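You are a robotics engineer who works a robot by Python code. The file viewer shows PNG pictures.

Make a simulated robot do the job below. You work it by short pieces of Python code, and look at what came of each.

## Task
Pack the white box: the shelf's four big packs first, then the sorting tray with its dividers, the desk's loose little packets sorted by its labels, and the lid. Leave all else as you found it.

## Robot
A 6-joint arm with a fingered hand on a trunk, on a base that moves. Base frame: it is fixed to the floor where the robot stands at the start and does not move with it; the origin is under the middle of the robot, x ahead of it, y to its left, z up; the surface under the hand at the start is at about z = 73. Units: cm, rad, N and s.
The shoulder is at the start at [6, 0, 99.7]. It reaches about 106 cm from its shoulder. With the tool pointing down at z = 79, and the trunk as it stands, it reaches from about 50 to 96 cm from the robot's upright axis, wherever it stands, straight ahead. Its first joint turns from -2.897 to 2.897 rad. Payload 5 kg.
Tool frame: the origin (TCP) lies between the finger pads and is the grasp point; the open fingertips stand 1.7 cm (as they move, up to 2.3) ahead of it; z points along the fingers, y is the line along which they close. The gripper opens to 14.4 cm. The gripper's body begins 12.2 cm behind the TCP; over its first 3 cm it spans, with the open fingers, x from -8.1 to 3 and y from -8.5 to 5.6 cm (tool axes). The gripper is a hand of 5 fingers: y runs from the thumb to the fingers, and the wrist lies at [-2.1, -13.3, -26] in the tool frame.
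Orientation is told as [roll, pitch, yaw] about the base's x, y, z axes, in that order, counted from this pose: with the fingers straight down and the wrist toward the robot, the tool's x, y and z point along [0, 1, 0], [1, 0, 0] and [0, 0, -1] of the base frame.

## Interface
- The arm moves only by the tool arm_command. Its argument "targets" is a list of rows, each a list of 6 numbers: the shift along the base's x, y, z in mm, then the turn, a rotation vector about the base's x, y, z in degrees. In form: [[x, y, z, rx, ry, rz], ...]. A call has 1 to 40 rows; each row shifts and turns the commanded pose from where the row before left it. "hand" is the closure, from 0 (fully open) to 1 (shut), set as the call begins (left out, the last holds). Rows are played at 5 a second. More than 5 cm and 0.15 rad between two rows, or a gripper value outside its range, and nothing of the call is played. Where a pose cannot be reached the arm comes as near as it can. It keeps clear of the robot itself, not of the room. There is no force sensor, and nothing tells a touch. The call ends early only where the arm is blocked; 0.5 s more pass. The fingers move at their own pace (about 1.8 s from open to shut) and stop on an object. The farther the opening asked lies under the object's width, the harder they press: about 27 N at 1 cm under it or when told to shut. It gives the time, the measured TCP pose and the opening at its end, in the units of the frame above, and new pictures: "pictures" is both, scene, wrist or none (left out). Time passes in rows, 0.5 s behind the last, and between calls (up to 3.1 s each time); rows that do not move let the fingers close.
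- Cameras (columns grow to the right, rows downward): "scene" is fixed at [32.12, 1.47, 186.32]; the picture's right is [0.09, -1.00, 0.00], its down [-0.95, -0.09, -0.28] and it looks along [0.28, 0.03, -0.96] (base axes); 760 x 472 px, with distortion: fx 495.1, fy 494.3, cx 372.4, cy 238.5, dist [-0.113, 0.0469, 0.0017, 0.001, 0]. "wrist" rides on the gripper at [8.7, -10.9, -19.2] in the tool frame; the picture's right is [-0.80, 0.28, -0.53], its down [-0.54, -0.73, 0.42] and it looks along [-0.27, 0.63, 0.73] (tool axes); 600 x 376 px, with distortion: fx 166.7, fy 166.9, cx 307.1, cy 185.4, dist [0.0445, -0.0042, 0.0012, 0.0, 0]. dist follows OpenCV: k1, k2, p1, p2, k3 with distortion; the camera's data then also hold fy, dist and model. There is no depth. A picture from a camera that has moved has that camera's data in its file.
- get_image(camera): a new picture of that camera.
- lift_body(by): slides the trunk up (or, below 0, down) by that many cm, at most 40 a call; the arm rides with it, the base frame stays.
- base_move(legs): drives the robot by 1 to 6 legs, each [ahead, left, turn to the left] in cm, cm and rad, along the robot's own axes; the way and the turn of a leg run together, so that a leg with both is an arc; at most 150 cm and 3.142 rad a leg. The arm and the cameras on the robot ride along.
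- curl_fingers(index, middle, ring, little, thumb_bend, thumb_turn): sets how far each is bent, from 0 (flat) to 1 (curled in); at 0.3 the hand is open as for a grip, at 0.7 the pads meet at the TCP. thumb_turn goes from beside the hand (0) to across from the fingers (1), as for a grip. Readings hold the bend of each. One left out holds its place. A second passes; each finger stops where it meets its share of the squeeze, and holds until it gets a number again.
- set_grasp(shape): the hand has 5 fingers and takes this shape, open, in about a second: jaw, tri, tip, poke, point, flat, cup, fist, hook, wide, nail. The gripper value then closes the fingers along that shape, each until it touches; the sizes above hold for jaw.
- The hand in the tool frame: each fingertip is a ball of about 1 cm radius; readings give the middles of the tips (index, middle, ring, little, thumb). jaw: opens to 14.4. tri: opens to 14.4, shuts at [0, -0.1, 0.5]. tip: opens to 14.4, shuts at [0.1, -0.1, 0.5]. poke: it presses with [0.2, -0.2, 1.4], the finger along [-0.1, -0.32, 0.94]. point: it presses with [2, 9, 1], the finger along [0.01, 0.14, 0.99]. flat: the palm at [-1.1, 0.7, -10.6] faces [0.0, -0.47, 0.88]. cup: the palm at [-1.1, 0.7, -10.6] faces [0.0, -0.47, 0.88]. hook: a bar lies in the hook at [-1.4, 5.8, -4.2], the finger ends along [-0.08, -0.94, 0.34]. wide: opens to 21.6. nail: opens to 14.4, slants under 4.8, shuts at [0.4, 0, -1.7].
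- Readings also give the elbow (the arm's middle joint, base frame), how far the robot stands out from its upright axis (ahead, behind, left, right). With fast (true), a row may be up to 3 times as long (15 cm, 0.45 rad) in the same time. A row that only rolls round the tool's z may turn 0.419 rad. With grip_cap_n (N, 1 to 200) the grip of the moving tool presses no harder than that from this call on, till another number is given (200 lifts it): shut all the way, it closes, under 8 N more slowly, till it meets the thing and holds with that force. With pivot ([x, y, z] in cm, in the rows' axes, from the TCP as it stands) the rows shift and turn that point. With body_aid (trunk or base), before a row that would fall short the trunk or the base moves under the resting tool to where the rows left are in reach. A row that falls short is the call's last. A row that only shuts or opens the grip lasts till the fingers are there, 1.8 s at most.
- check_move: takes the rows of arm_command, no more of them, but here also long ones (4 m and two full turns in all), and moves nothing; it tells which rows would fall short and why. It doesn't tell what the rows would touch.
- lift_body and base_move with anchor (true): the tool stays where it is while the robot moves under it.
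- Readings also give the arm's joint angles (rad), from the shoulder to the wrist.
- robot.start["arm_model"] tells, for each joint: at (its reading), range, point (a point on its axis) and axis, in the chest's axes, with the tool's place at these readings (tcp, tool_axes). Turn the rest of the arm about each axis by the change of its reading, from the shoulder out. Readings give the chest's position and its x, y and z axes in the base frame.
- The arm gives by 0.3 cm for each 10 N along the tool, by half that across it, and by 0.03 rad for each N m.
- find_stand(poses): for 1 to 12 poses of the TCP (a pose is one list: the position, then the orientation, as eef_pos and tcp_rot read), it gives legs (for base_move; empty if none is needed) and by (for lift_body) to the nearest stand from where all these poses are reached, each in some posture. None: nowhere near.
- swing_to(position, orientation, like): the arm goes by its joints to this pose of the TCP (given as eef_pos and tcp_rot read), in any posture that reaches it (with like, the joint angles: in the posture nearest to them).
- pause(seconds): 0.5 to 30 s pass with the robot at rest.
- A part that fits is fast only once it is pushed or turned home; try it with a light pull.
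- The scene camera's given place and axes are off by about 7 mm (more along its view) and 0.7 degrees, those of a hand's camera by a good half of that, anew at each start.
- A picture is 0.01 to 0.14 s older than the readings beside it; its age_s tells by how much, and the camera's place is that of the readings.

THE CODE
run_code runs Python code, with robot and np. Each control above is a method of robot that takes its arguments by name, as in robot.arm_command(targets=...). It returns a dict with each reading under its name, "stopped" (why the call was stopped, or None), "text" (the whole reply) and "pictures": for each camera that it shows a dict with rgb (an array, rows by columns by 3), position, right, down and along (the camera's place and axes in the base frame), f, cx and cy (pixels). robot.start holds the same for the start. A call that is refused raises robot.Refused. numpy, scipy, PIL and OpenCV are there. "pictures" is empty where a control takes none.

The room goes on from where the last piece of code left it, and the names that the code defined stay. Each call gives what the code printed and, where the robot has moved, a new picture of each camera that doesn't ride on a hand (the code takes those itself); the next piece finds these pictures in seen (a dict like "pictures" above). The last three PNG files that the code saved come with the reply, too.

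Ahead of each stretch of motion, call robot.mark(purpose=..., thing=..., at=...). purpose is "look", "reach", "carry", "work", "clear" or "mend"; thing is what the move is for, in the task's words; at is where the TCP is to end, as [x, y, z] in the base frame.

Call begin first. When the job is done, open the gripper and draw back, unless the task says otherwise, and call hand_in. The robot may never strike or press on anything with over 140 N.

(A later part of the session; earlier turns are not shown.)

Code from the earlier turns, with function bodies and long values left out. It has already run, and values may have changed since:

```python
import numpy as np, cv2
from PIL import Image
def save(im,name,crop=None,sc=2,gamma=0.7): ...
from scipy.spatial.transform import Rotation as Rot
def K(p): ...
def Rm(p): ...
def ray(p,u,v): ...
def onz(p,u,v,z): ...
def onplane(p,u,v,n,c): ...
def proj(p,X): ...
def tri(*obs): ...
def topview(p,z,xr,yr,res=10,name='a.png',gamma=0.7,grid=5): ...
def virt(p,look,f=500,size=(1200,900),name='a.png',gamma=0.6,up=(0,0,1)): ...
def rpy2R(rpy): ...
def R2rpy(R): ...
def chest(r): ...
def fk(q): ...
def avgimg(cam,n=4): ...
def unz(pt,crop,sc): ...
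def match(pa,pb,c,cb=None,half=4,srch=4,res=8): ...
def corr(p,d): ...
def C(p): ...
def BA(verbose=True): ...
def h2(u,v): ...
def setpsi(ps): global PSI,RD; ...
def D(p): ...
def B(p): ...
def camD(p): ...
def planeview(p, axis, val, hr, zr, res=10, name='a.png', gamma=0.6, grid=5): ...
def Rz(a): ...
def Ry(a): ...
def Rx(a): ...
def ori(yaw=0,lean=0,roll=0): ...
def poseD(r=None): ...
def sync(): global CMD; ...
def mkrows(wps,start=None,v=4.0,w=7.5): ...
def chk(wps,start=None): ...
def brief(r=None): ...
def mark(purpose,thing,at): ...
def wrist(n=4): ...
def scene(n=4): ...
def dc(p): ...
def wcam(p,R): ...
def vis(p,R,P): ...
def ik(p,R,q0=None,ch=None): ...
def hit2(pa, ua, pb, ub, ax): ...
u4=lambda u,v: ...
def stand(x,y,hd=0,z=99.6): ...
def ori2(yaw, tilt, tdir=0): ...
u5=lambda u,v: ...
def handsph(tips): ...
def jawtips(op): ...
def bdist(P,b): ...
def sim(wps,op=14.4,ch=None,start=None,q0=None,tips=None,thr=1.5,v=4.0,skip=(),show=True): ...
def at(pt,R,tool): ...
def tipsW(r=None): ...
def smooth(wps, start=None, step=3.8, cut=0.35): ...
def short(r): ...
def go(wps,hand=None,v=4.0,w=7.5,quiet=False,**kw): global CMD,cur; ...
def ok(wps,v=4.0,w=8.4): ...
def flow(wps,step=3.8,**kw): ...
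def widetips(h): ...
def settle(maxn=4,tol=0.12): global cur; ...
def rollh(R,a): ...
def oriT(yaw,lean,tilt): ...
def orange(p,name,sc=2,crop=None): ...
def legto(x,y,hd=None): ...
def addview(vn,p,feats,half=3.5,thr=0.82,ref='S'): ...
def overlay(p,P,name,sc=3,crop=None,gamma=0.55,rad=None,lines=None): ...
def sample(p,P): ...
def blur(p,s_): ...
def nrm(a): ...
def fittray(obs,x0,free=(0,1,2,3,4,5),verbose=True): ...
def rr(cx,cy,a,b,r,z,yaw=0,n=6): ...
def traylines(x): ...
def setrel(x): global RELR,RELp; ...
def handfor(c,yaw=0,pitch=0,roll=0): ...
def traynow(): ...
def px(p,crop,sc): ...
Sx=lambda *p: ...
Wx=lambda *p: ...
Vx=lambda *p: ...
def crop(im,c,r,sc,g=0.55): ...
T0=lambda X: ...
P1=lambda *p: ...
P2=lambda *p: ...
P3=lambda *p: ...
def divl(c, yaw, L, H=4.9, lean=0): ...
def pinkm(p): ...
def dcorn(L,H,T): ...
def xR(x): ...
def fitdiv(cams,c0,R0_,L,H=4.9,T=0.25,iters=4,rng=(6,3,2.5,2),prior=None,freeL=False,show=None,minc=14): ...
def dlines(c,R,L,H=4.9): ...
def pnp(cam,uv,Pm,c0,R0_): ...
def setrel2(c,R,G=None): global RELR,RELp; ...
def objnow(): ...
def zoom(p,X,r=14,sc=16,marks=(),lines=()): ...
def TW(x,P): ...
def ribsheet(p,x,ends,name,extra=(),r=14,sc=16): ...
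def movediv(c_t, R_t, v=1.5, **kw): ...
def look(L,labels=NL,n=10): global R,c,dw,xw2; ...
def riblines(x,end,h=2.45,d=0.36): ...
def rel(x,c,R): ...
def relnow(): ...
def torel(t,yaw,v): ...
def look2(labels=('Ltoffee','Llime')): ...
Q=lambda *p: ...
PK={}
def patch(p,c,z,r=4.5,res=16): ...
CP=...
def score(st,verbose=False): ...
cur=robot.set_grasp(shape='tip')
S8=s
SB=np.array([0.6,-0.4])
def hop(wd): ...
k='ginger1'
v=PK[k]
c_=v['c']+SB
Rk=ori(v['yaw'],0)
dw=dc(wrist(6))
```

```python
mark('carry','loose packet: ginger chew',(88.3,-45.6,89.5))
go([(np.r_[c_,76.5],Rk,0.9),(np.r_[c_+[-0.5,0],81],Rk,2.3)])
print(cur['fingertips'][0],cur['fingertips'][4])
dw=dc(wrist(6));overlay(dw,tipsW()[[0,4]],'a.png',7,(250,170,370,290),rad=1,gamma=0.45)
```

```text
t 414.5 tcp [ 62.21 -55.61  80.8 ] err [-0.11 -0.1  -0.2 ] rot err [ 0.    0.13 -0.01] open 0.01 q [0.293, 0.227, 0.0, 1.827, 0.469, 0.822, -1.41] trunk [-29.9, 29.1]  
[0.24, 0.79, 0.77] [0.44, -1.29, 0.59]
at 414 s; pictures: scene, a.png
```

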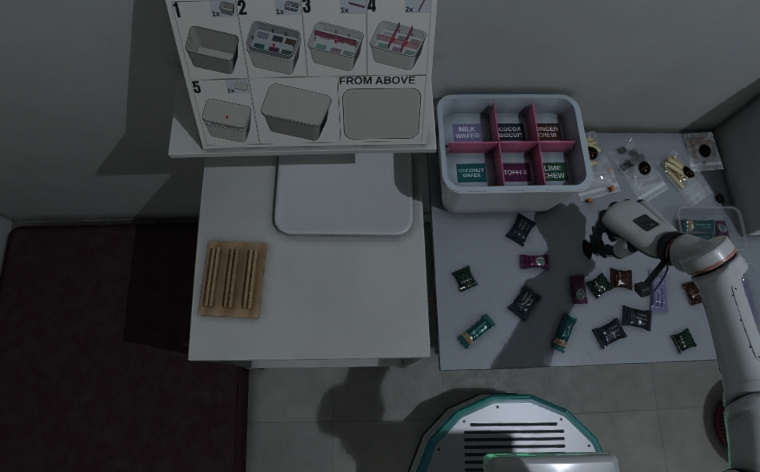

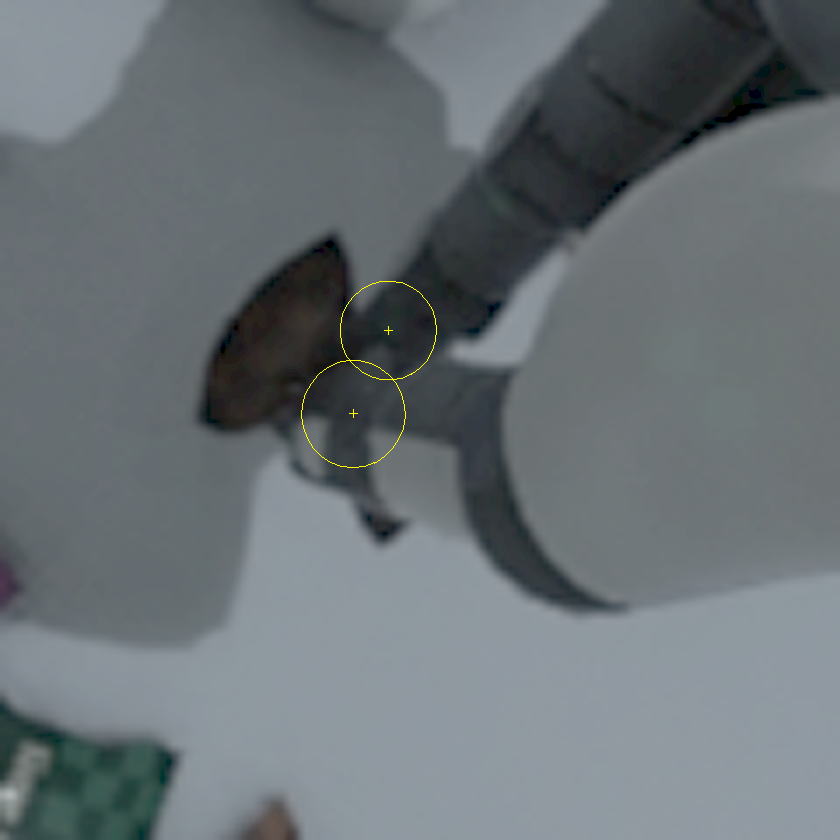

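```python
def toolcam(p,G=None):
    P_,R_=G or poseD(cur);q=dict(p);q['position']=R_.T@(p['position']-P_)
    for k_ in('right','down','along'): q[k_]=R_.T@p[k_]
    return q
tc=toolcam(dw)
u=px((545,335),(250,170),7);print('knuckle',[onplane(tc,*u,(1,0,0),x_) for x_ in(-0.6,-1.4,-2.2)])
s=scene(8);save(s['rgb'],'a.png',(570,180,700,300),8,0.55)
save(S8['rgb'],'b.png',(570,195,700,315),8,0.55)
```

```text
knuckle [array([-0.6 , -0.4 , -3.83]), array([-1.4 ,  0.5 , -2.53]), array([-2.2 ,  1.4 , -1.23])]
at 414 s; pictures: a.png, b.png
```

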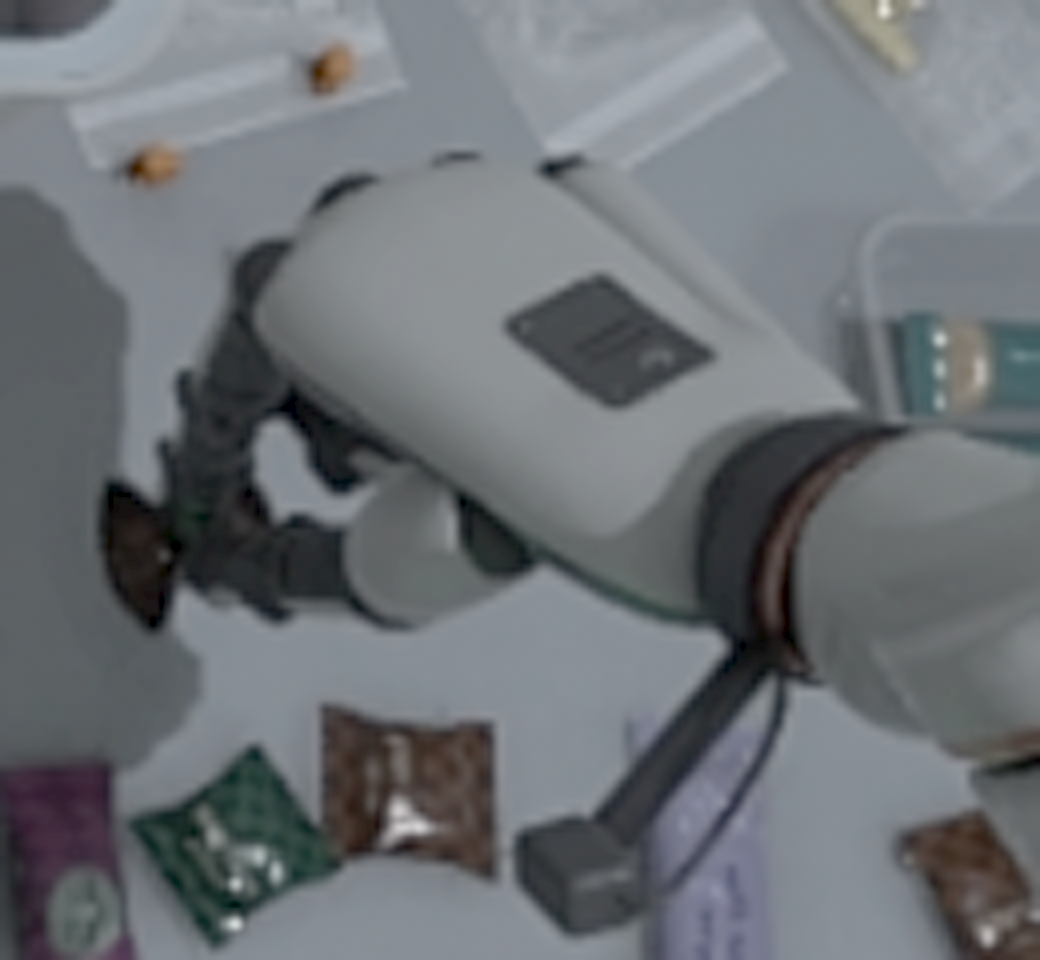

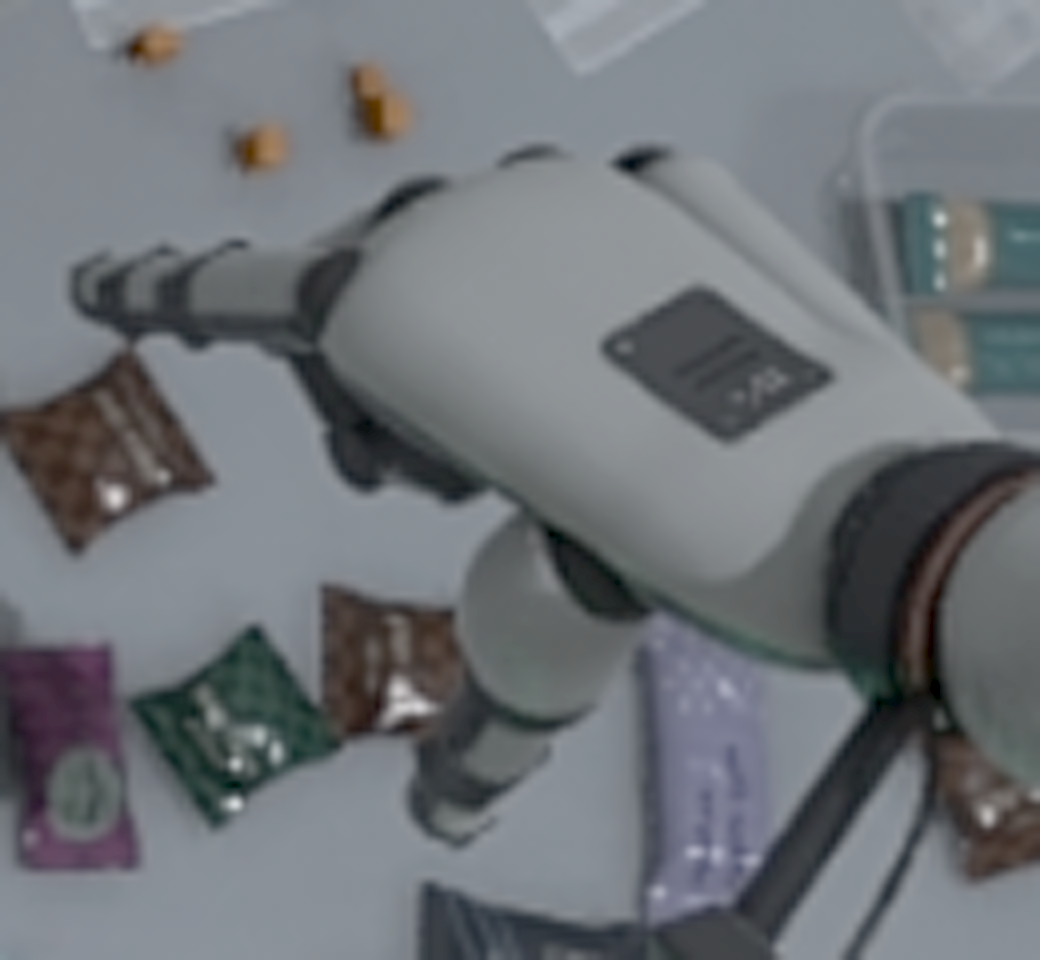

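```python
CA={k_:np.array(v_)+SB for k_,v_ in CP.items()};RP=ori(0,6)
t_=np.r_[CA['ginger']+[-0.1,1.2],89.6]
wps=[((62.5,-54,94.5),ori(12,2)),((73,-48,95.6),RP),(t_+[0,0,5.2],RP),(t_,RP)]
sim(wps,tips=widetips(0.99),skip=('boxF','boxB','boxL','boxR','boxF2','boxB2','boxL2','boxR2'))
flow(wps,step=3.4)
dw=dc(wrist(4));overlay(dw,tipsW()[[0,4]],'a.png',5,(230,140,400,310),rad=1,gamma=0.5)
mark('clear','loose packet: ginger chew',t_+[0,0,5])
go([(t_,RP),(t_,RP),(t_,RP)],hand=hop(5.4))
print(cur['fingertips'][0],cur['fingertips'][4])
dw=dc(wrist(4));overlay(dw,tipsW()[[0,4]],'b.png',5,(230,140,400,310),rad=1,gamma=0.5)
```

```text
0 [ 62.5 -54.   94.5] err 0.0 dq 0.13 min|q6| 0.84 [ 0.23  0.05  0.    1.71  0.16  0.93 -0.91] {}
1 [ 73.  -48.   95.6] err 0.0 dq 0.16 min|q6| 0.78 [ 0.02  0.24  0.    1.48 -0.14  0.78 -0.29] {}
2 [ 88.2 -44.4  94.8] err 0.0 dq 0.30 min|q6| 0.82 [-0.04  0.81  0.    0.64 -0.31  1.1  -0.28] {}
3 [ 88.2 -44.4  89.6] err 0.0 dq 0.11 min|q6| 0.92 [-0.04  0.77  0.    0.84 -0.25  0.92 -0.23] {}
t 418.4 tcp [ 88.24 -44.42  89.33] err [ 0.04 -0.02 -0.27] rot err [-0.34  0.04  0.28] open 0.01 q [-0.04, 0.768, 0.0, 0.838, -0.251, 0.915, -0.234] trunk [-29.9, 29.1]  
t 421.3 tcp [ 88.39 -44.5   90.22] err [ 0.19 -0.1   0.62] rot err [-0.28 -0.42  0.23] open 5.31 q [-0.038, 0.766, 0.0, 0.829, -0.25, 0.916, -0.236] trunk [-29.9, 29.1]  
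[0.02, 3.59, 0.48] [0.0, -3.76, 0.43]
at 421 s; pictures: scene, a.png, b.png
```

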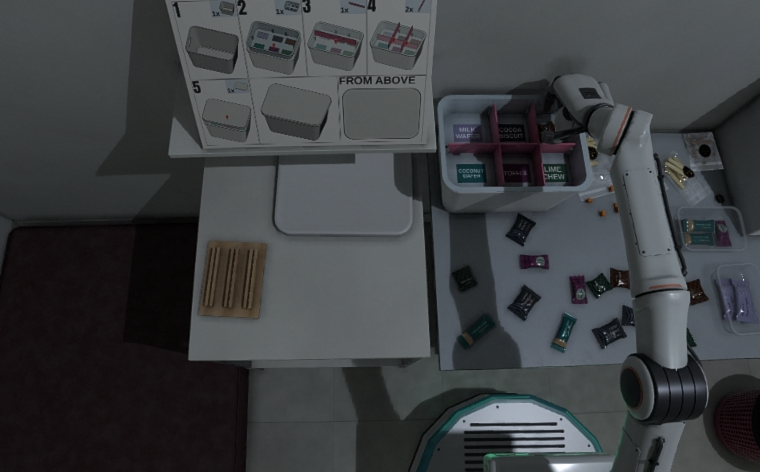

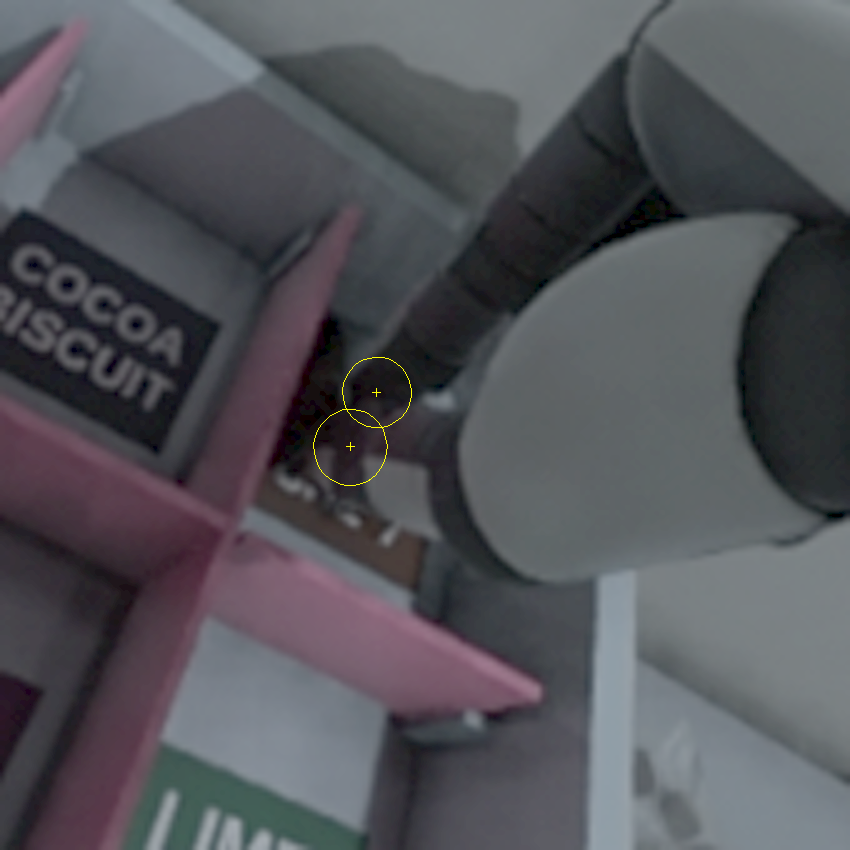

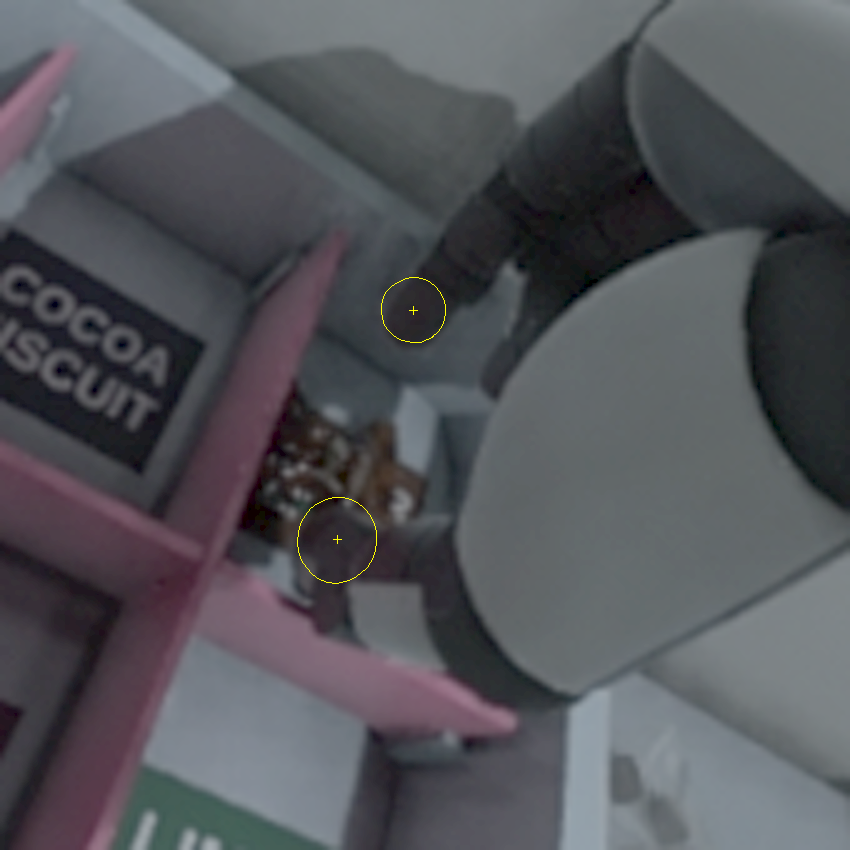

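```python
flow([(t_+[0.4,0,3],RP),(t_+[-1,0,6],RP),((74,-50,95.6),ori(8,3))],step=3.2)
dw=dc(wrist(8));s=scene(8)
virt(dw,(87,-43,88),900,(900,700),'a.png',0.55)
save(s['rgb'],'b.png',(425,80,605,220),6,0.65)
```

```text
t 423.2 tcp [ 74.01 -50.06  95.67] err [ 0.01 -0.06  0.07] rot err [-0.16 -0.12 -0.19] open 5.62 q [0.093, 0.33, 0.0, 1.34, -0.014, 0.93, -0.611] trunk [-29.9, 29.1]
at 423 s; pictures: scene, a.png, b.png
```

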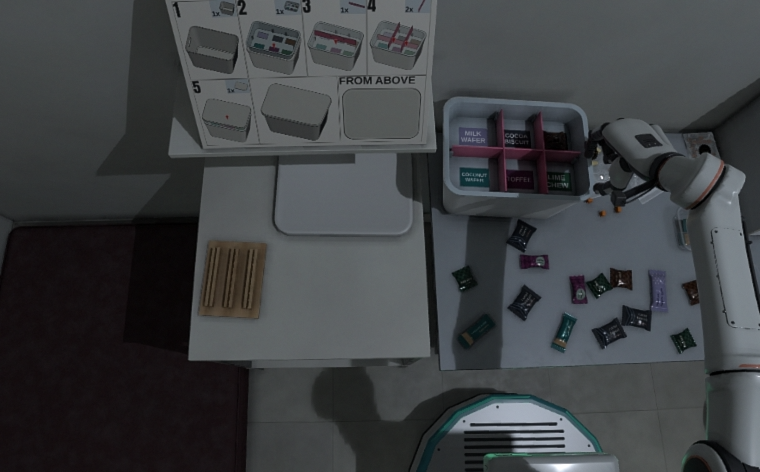

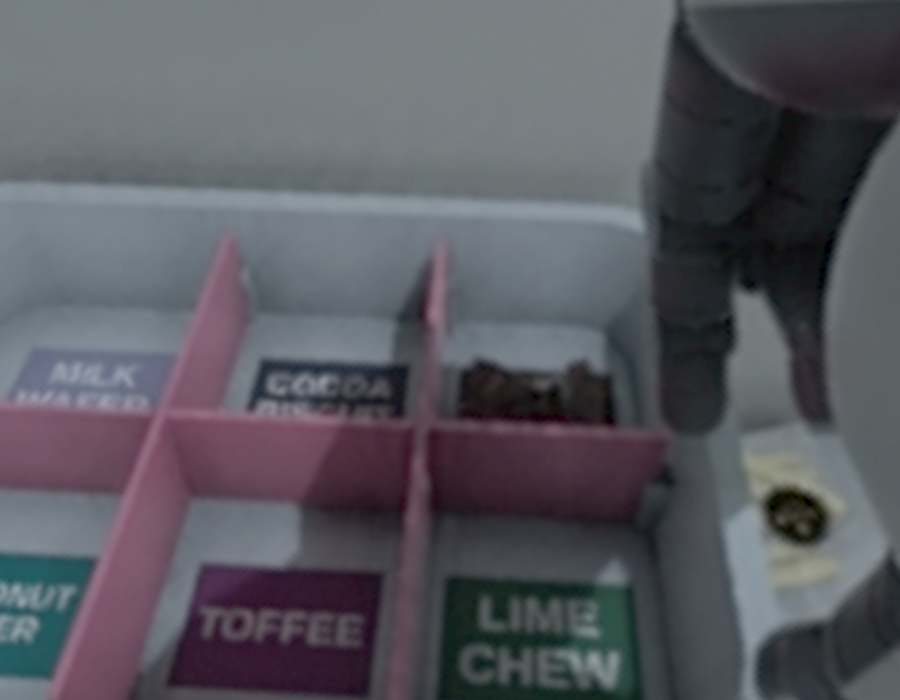

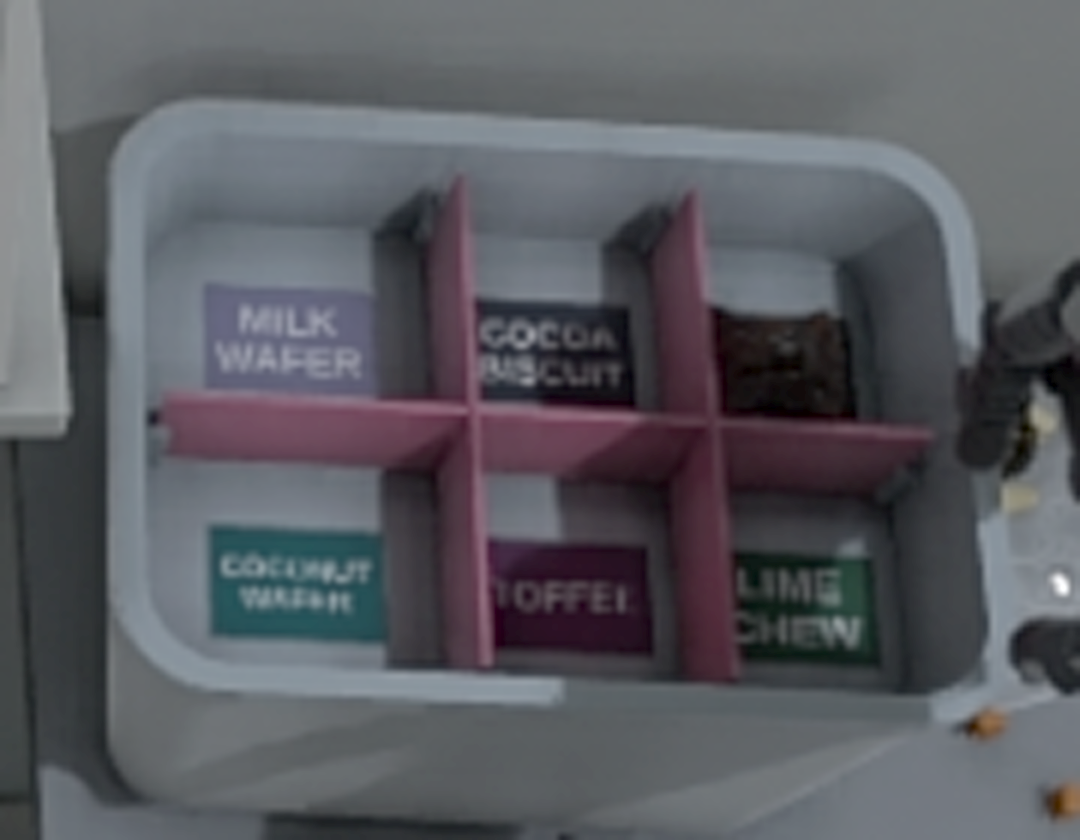

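```python
s=scene(16);ds=dc(s);S9=s;dS9=ds
xa=fittray([(ds,['Lmilk','Lcoco','Ltoffee','Llime','Lcocoa'])],[81.2,-35.9,86.35,0,0,-2.5])
xT=fittray([(ds,['Lmilk','Lcoco','Ltoffee','Llime','Lcocoa'])],[xa[0],xa[1],86.35,0,0,xa[5]],free=(0,1,5))
def gridlines(x): return [TW(x,[[0.05,14.3,4.9],[0.05,-13.9,4.9]]),TW(x,[[-9.9,3.05,4.9],[10,3.05,4.9]]),TW(x,[[-9.9,-5.88,4.9],[10,-5.88,4.9]])]
overlay(ds,[],'a.png',6,(425,80,605,220),lines=traylines(xT)[:1]+gridlines(xT),gamma=0.65)
topview(ds,73.6,(56,76),(-52,-30),30,'b.png',0.6,grid=2)
```

```text
tray [ 78.95 -34.88  90.28   0.95   4.34  -3.15] rms 1.02
tray [ 80.86 -35.86  86.35   0.     0.    -3.43] rms 1.03
at 423 s; pictures: a.png, b.png
```

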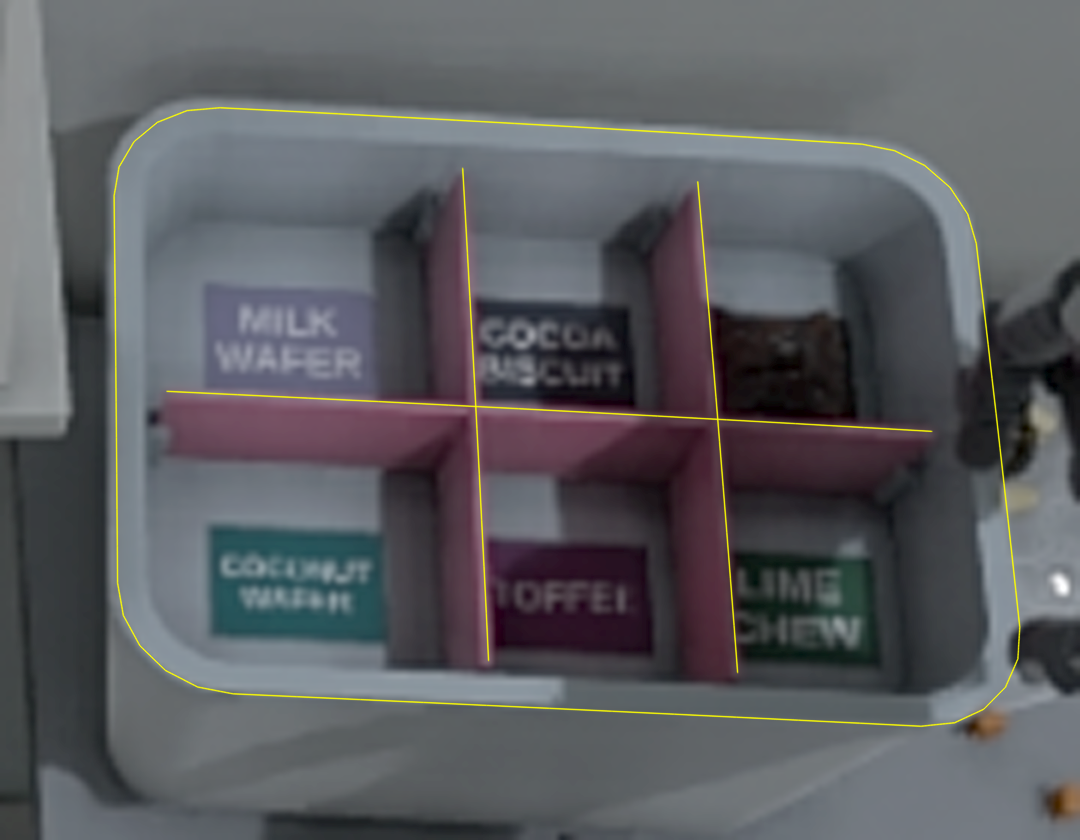

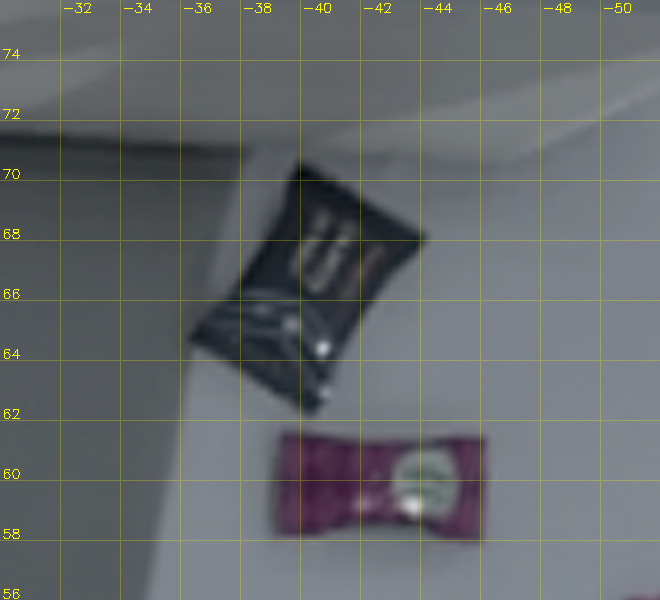

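```python
OFF=dict(milk=(5.35,8.8),cocoa=(5.35,-1.4),ginger=(5.35,-10.2),coco=(-5.25,8.8),toffee=(-5.25,-1.4),lime=(-5.25,-10.2))
NM=dict(milk='milk wafer',cocoa='cocoa biscuit',ginger='ginger chew',coco='coconut wafer',toffee='toffee',lime='lime chew')
PK['cocoa1']['c']=np.array([66.4,-40.25]);PK['cocoa1']['yaw']=58
ZP=74.83
def tipW(): return tipsW()[[0,4]].round(2).tolist()
def pick(k,via,close,yaw=None,dc_=(0,0),wd=None):
    global pk_,Rk
    v=PK[k];y_=v['yaw'] if yaw is None else yaw;pk_=np.r_[v['c']+SB+dc_,ZP];Rk=ori(y_,0)
    mark('reach','loose packet: '+NM[k[:-1]],pk_)
    wps=list(via)+[(pk_+[0,0,7],Rk),(pk_+[0,0,1.6],Rk)]
    sw=smooth(wps,None,3.9)+[(pk_+[0,0,0.5],Rk,1.2),(pk_,Rk,0.6)]
    if not ok(sw): raise RuntimeError('short')
    go(sw,w=8.4,hand=hop((wd or v['W'])+1.1),grip_cap_n=8,quiet=True)
    e=poseD(cur)[0]-pk_;print(k,'err',e,'q',cur['joint angles'])
    if abs(e[2])>0.15: go([(CMD[0]-[0,0,e[2]],Rk)],quiet=True);print(' z fix',poseD(cur)[0])
    go([(None,None)],hand=hop(close),quiet=True);print(' closed',cur['opening'],tipW())
def wshot(name='a.png',n=4):
    global dw
    dw=dc(wrist(n));overlay(dw,[],name,6,(240,160,380,300),gamma=0.5)
pick('lime2',[((60,-56,93),ori(22,0))],2.0)
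wshot('a.png')
mark('carry','loose packet: lime chew',(76,-46,90))
go([(CMD[0]+[0,0,1.5],Rk,0.8),(CMD[0]+[0,0,4.5],Rk,1.6)]);print(cur['opening'])
wshot('b.png')
```

```text
lime2 err [ 0.03  0.12 -0.06] q [0.424, 0.168, 0.0, 2.073, 0.665, 0.81, -1.799]
 closed 3.03 [[56.45, -57.17, 74.2], [52.09, -59.52, 74.4]]
t 427.7 tcp [ 54.18 -58.45  79.2 ] err [-0.04 -0.01 -0.13] rot err [0.02 0.08 0.28] open 1.7 q [0.426, 0.099, 0.0, 2.03, 0.55, 0.897, -1.703] trunk [-29.9, 29.1]  
1.7
at 428 s; pictures: scene, a.png, b.png
```

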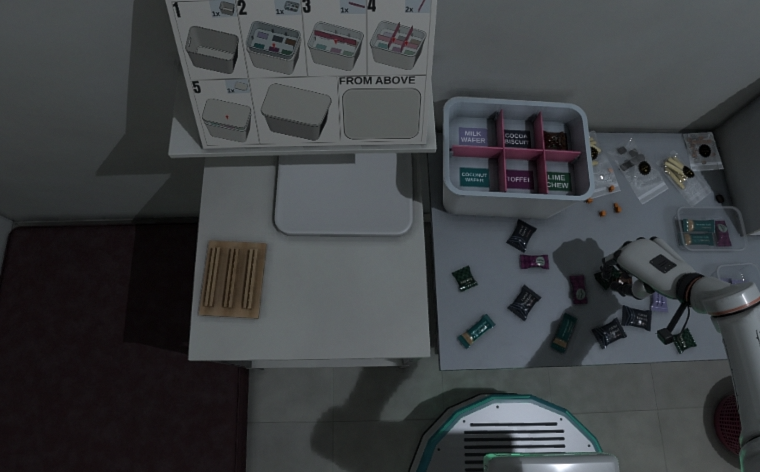

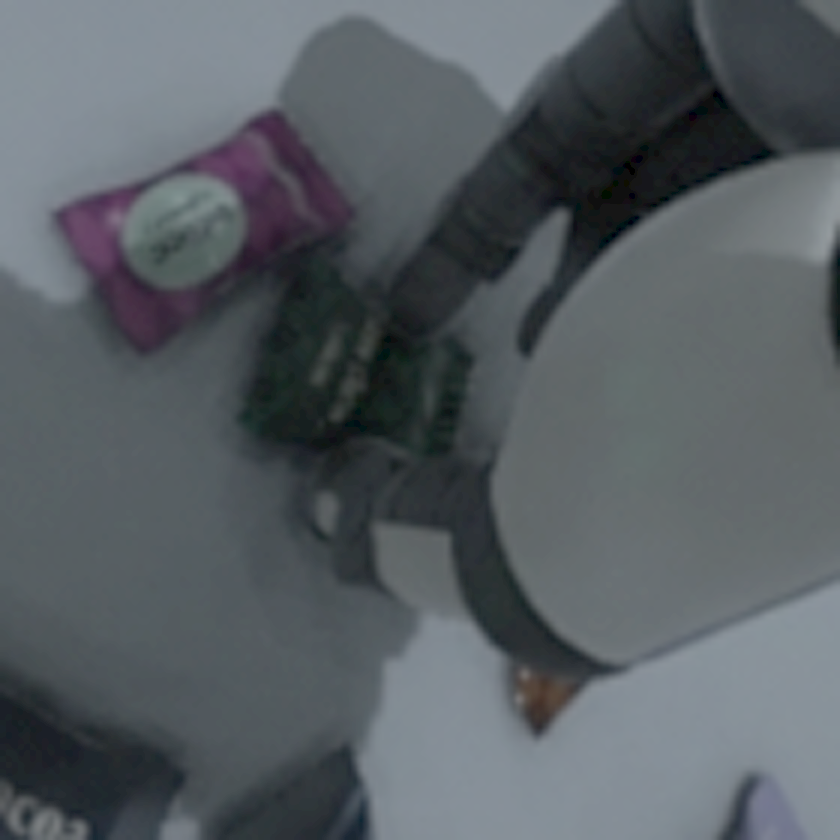

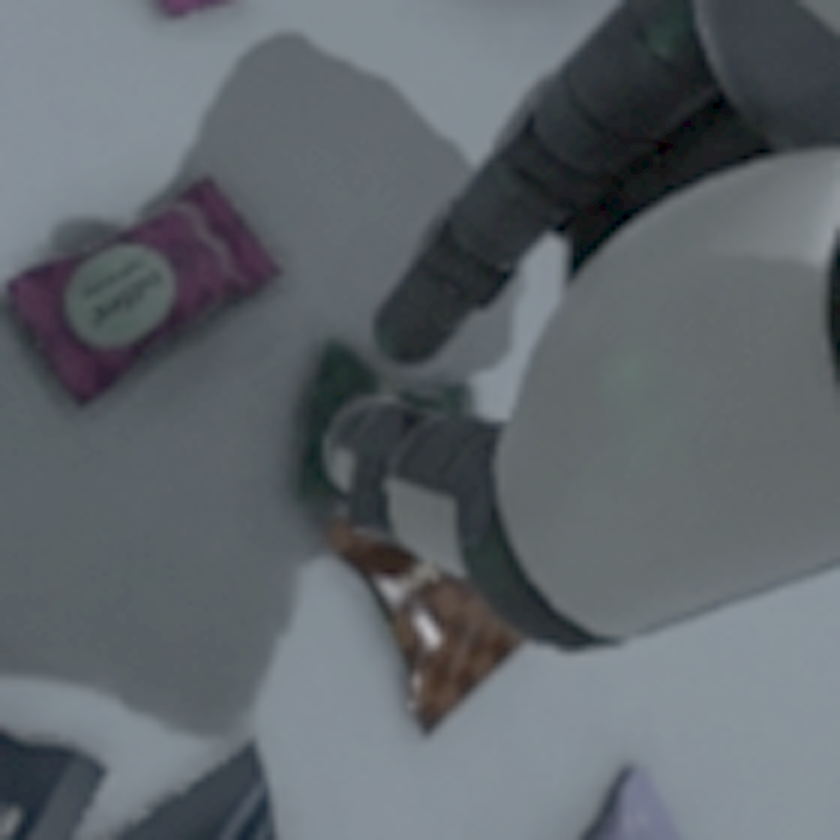

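```python
dw=dc(wrist(8));ds=dc(scene(8))
a=topview(dw,73.6,(46,62),(-68,-48),35,None,0.5,grid=2);b=topview(ds,73.6,(46,62),(-68,-48),35,None,0.5,grid=2)
Image.fromarray(np.hstack([a,b])).save('a.png')
```

```text
at 428 s; pictures: a.png
```

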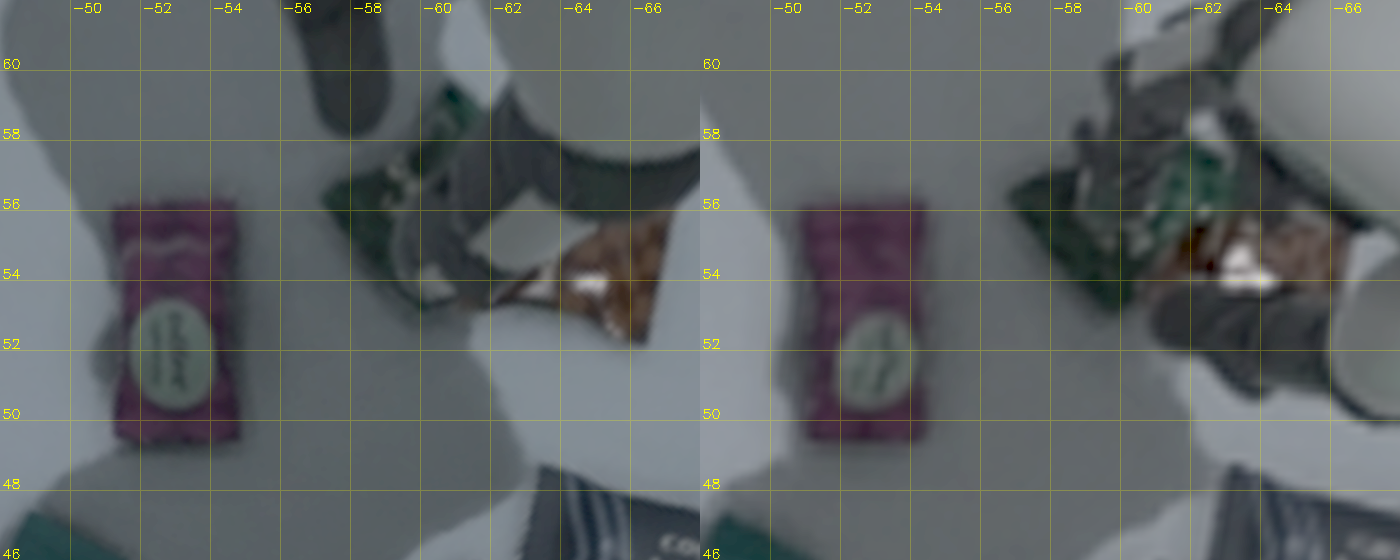

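```python
mark('mend','loose packet: lime chew',(56.4,-59.8,ZP))
go([((56.4,-59.8,78.5),ori(14,0))],hand=hop(6.4))
dw=dc(wrist(8));ds=dc(scene(8))
a=topview(dw,73.6,(48,64),(-70,-52),40,None,0.5,grid=2);b=topview(ds,73.6,(48,64),(-70,-52),40,None,0.5,grid=2)
Image.fromarray(np.hstack([a,b])).save('a.png')
```

```text
t 429.0 tcp [ 56.33 -59.81  78.51] err [-0.07 -0.01  0.01] rot err [0.06 0.25 0.01] open 6.23 q [0.387, 0.105, 0.0, 2.046, 0.559, 0.679, -1.375] trunk [-29.9, 29.1]
at 429 s; pictures: scene, a.png
```

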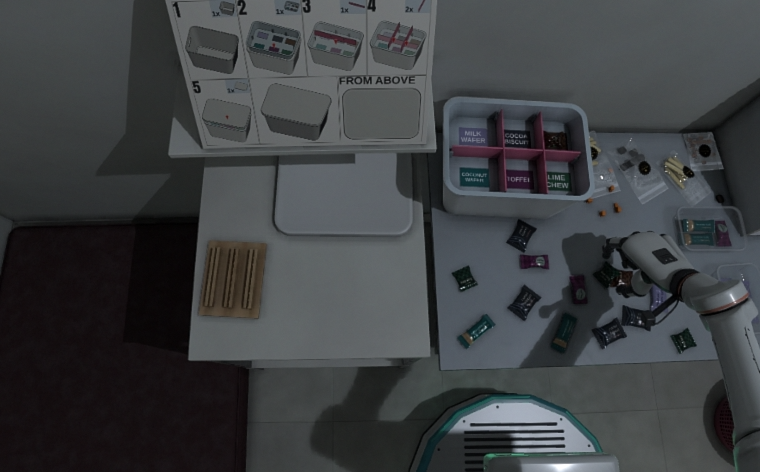

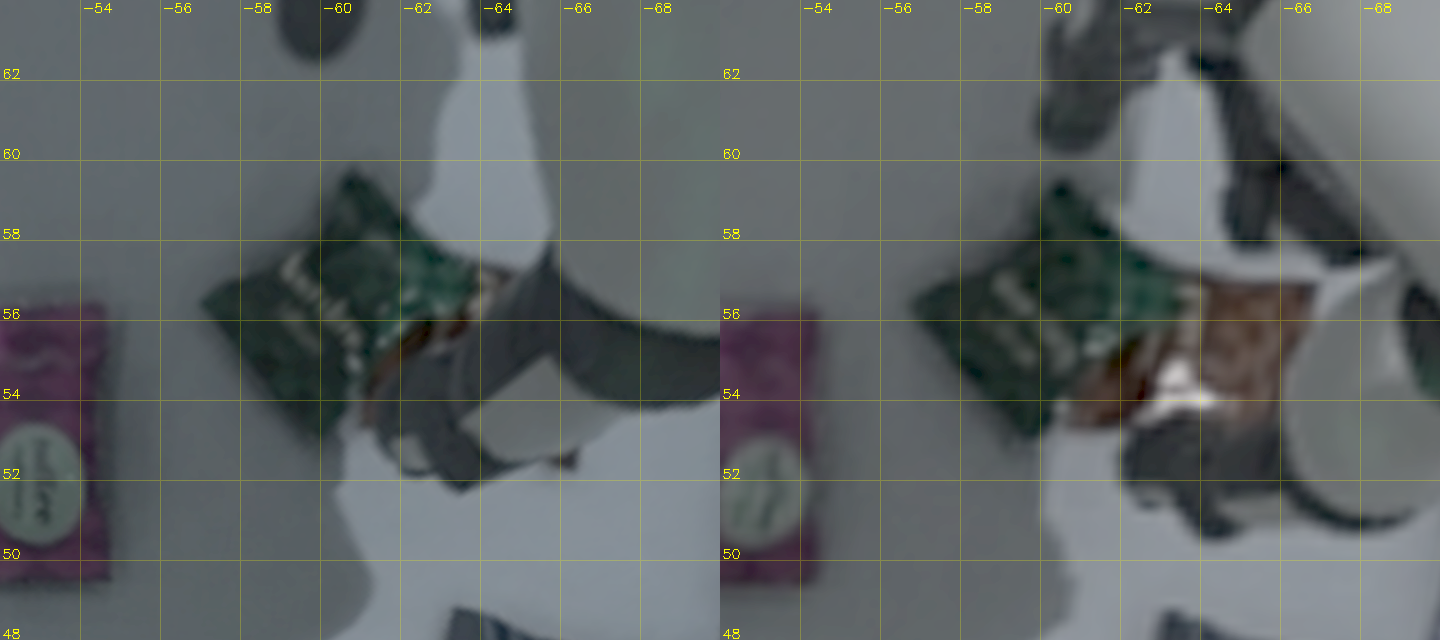

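```python
Rk=ori(30,0);a_=np.r_[np.array([56.0,-59.7])+SB,75.25];b_=a_+[3.2,3.8,0]
go([(a_+[0,0,2.6],Rk),(a_+[0,0,2.0],Rk,0.3),(a_,Rk,0.8),(b_,Rk,1.3)],hand=0.97)
go([(b_+[0,0,3],Rk,1.0)],quiet=True)
go([(b_+[0,0,3],ori(38,0))],hand=hop(5.6))
dw=dc(wrist(8));ds=dc(scene(8))
a=topview(dw,73.6,(50,66),(-68,-50),40,None,0.5,grid=2);b=topview(ds,73.6,(50,66),(-68,-50),40,None,0.5,grid=2)
Image.fromarray(np.hstack([a,b])).save('a.png')
```

```text
t 431.9 tcp [ 59.96 -56.32  74.96] err [ 0.16 -0.02 -0.29] rot err [-0.32  0.21 -0.29] open 0.61 q [0.333, 0.276, 0.0, 1.918, 0.616, 0.791, -1.677] trunk [-29.9, 29.1]  
t 433.9 tcp [ 59.86 -56.34  78.24] err [ 0.06 -0.04 -0.01] rot err [-0.09 -0.07  0.08] open 5.23 q [0.356, 0.274, 0.0, 1.834, 0.518, 0.979, -1.789] trunk [-29.9, 29.1]
at 434 s; pictures: scene, a.png
```

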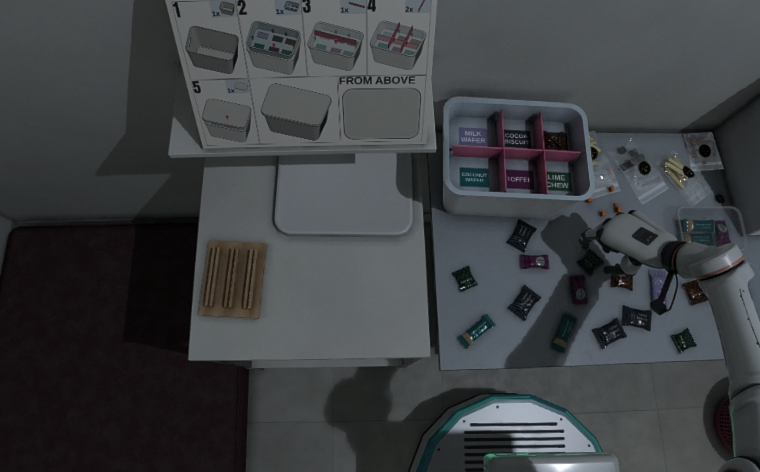

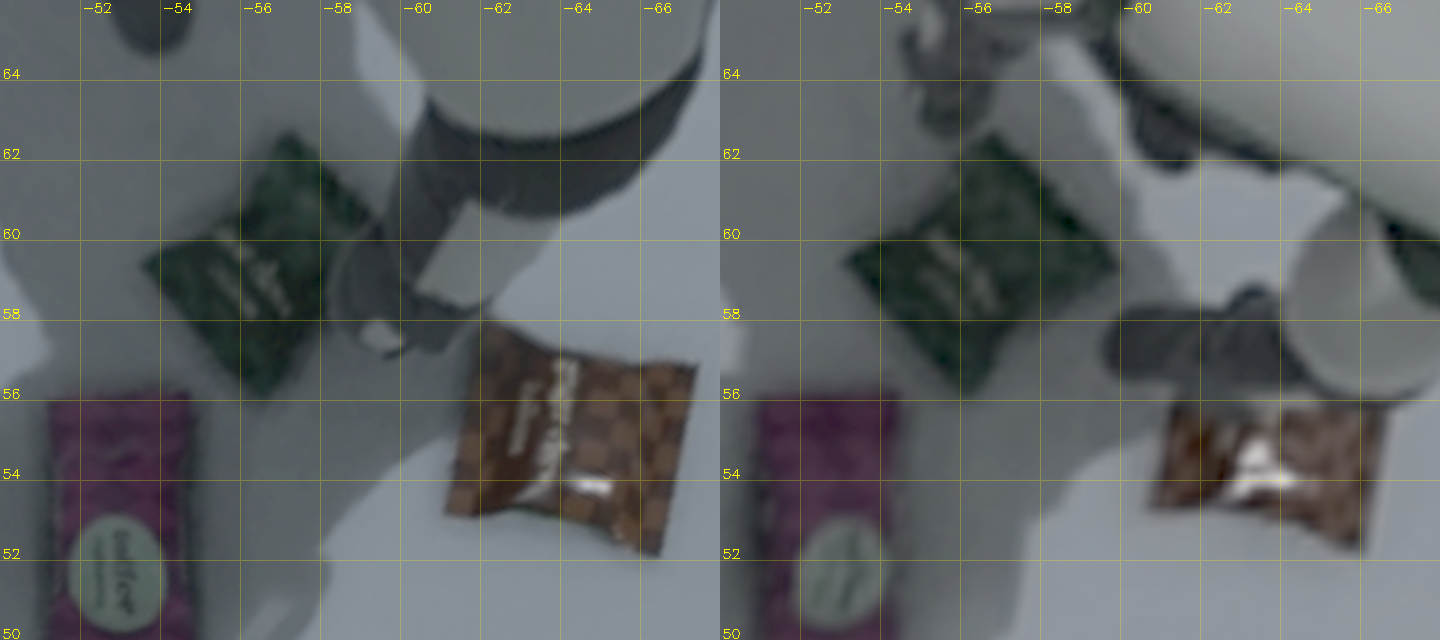

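```python
def shut(cap=8):
    global cur
    go([(None,None)]*5,hand=1.0,grip_cap_n=cap,quiet=True)
    for i in range(3):
        if cur['opening']<0.75: break
        cur=robot.pause(seconds=0.5)
    print(' closed',cur['opening'],'waits',i,tipW())
pk_=np.r_[np.array([59.4,-56.5])+SB,ZP];Rk=ori(42,0)
mark('reach','loose packet: lime chew',pk_)
go([(pk_+[0,0,0.5],Rk,1.5),(pk_,Rk,0.6)])
shut()
wshot('a.png')
mark('carry','loose packet: lime chew',(76,-46,90))
go([(CMD[0]+[0,0,1.5],Rk,0.8),(CMD[0]+[-0.3,0,4.5],Rk,1.6)]);print(cur['opening'])
wshot('b.png')
```

```text
t 434.9 tcp [ 60.02 -57.08  74.67] err [ 0.02 -0.18 -0.16] rot err [ 0.08 -0.   -0.09] open 5.51 q [0.37, 0.353, 0.0, 1.819, 0.552, 0.988, -1.913] trunk [-29.9, 29.1]  
 closed 0.73 waits 0 [[61.16, -55.91, 74.12], [58.77, -58.2, 74.33]]
t 438.1 tcp [ 59.71 -57.09  79.11] err [ 0.01 -0.19 -0.22] rot err [-0.08  0.   -0.09] open 0.0 q [0.374, 0.29, 0.0, 1.787, 0.469, 1.068, -1.852] trunk [-29.9, 29.1]  
0.0
at 438 s; pictures: scene, a.png, b.png
```

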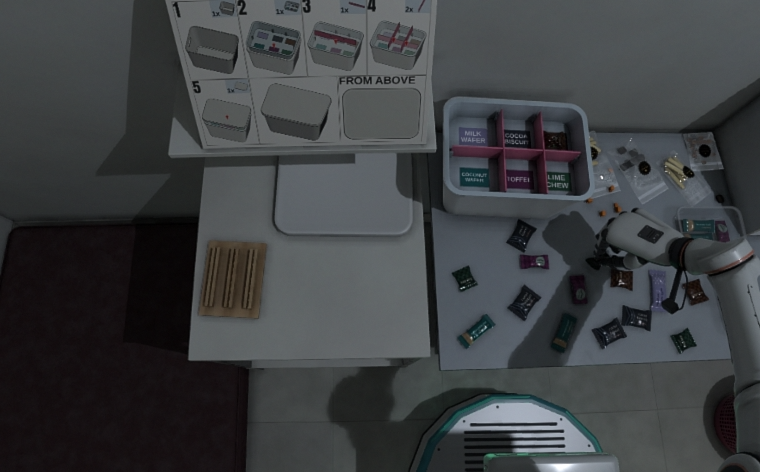

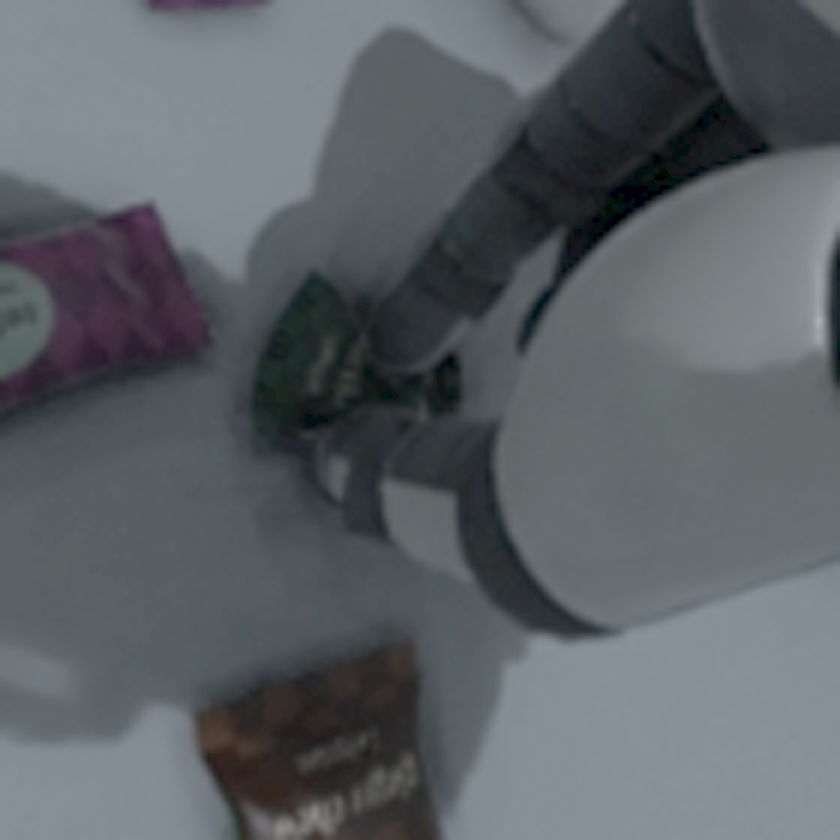

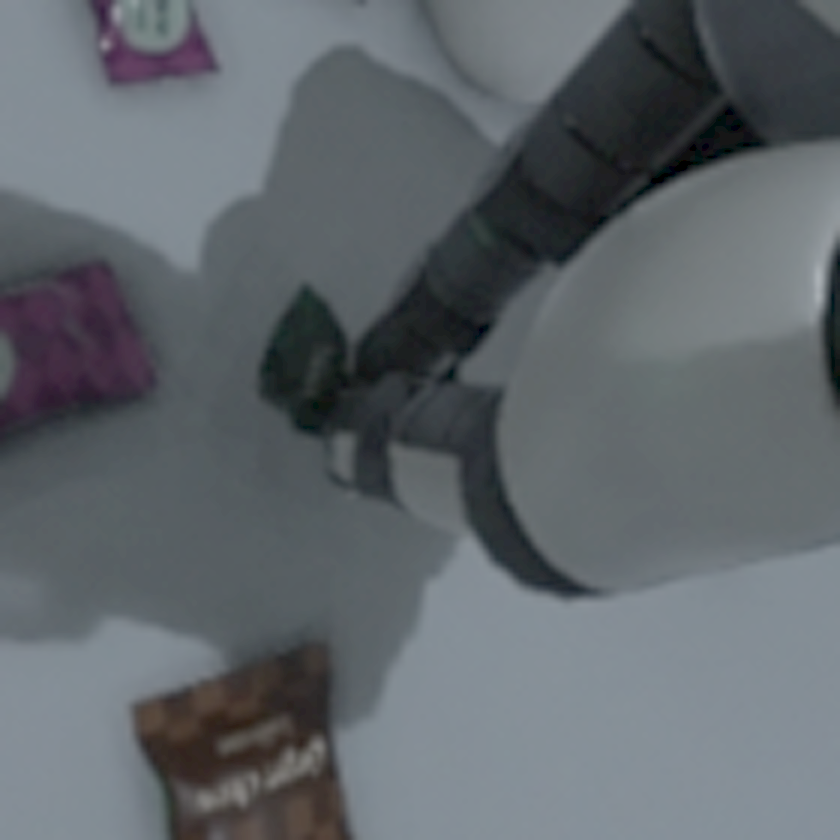

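```python
def comp(kind,off=(0,0)): return TW(xT,[[OFF[kind][0]+0.25+off[0],OFF[kind][1]+off[1],0]])[0][:2]+SB
def place(k,off=(0,0),z=90.0,o1=3.2,o2=None,dyaw=0):
    global t_,RP
    kind=k[:-1];far=OFF[kind][0]>0;RP=ori(xT[5]+dyaw,3 if far else 0);t_=np.r_[comp(kind,off),z];p,R=CMD
    mark('carry','loose packet: '+NM[kind],t_)
    # rise in front of the box, then cross the rim
    f=np.clip((61-p[0])/(t_[0]-p[0]),0,1);a=np.r_[p[:2]+(t_[:2]-p[:2])*f,94.6];a[0]=min(a[0],61.5)
    Ra=Rot.from_rotvec(0.75*Rot.from_matrix(RP@R.T).as_rotvec()).as_matrix()@R
    wps=[(a,Ra),(np.r_[t_[:2],95.3],RP),(t_+[0,0,1.0],RP)]
    sw=smooth(wps,None,3.7)+[(t_,RP,1.0)]
    if not ok(sw): raise RuntimeError('short')
    go(sw,w=8.4,quiet=True);print(' place err',poseD(cur)[0]-t_,'q',cur['joint angles'])
    wshot('a.png',2)
    mark('clear','loose packet: '+NM[kind],t_+[0,0,5])
    go([(None,None)]*2,hand=hop(o1),quiet=True);print(' o1',cur['opening'],poseD(cur)[0]-t_)
    go([(t_+[0,0,1.2],RP,1.2),(t_+[0,0,2.4],RP,0.8),(np.r_[t_[:2],95.0],RP,1.8)],hand=hop(o2 or min(PK[k]['W']+0.5,5.2)),quiet=True);print(' o2',cur['opening'])
    wshot('b.png',4)
place('lime2',(0,1.0))
```

```text
place err [ 0.08  0.01 -0.38] q [-0.044, 0.415, 0.0, 1.344, -0.297, 0.864, -0.119]
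 o1 3.28 [ 0.09 -0.04 -0.39]
 o2 4.85
at 444 s; pictures: scene, a.png, b.png
```

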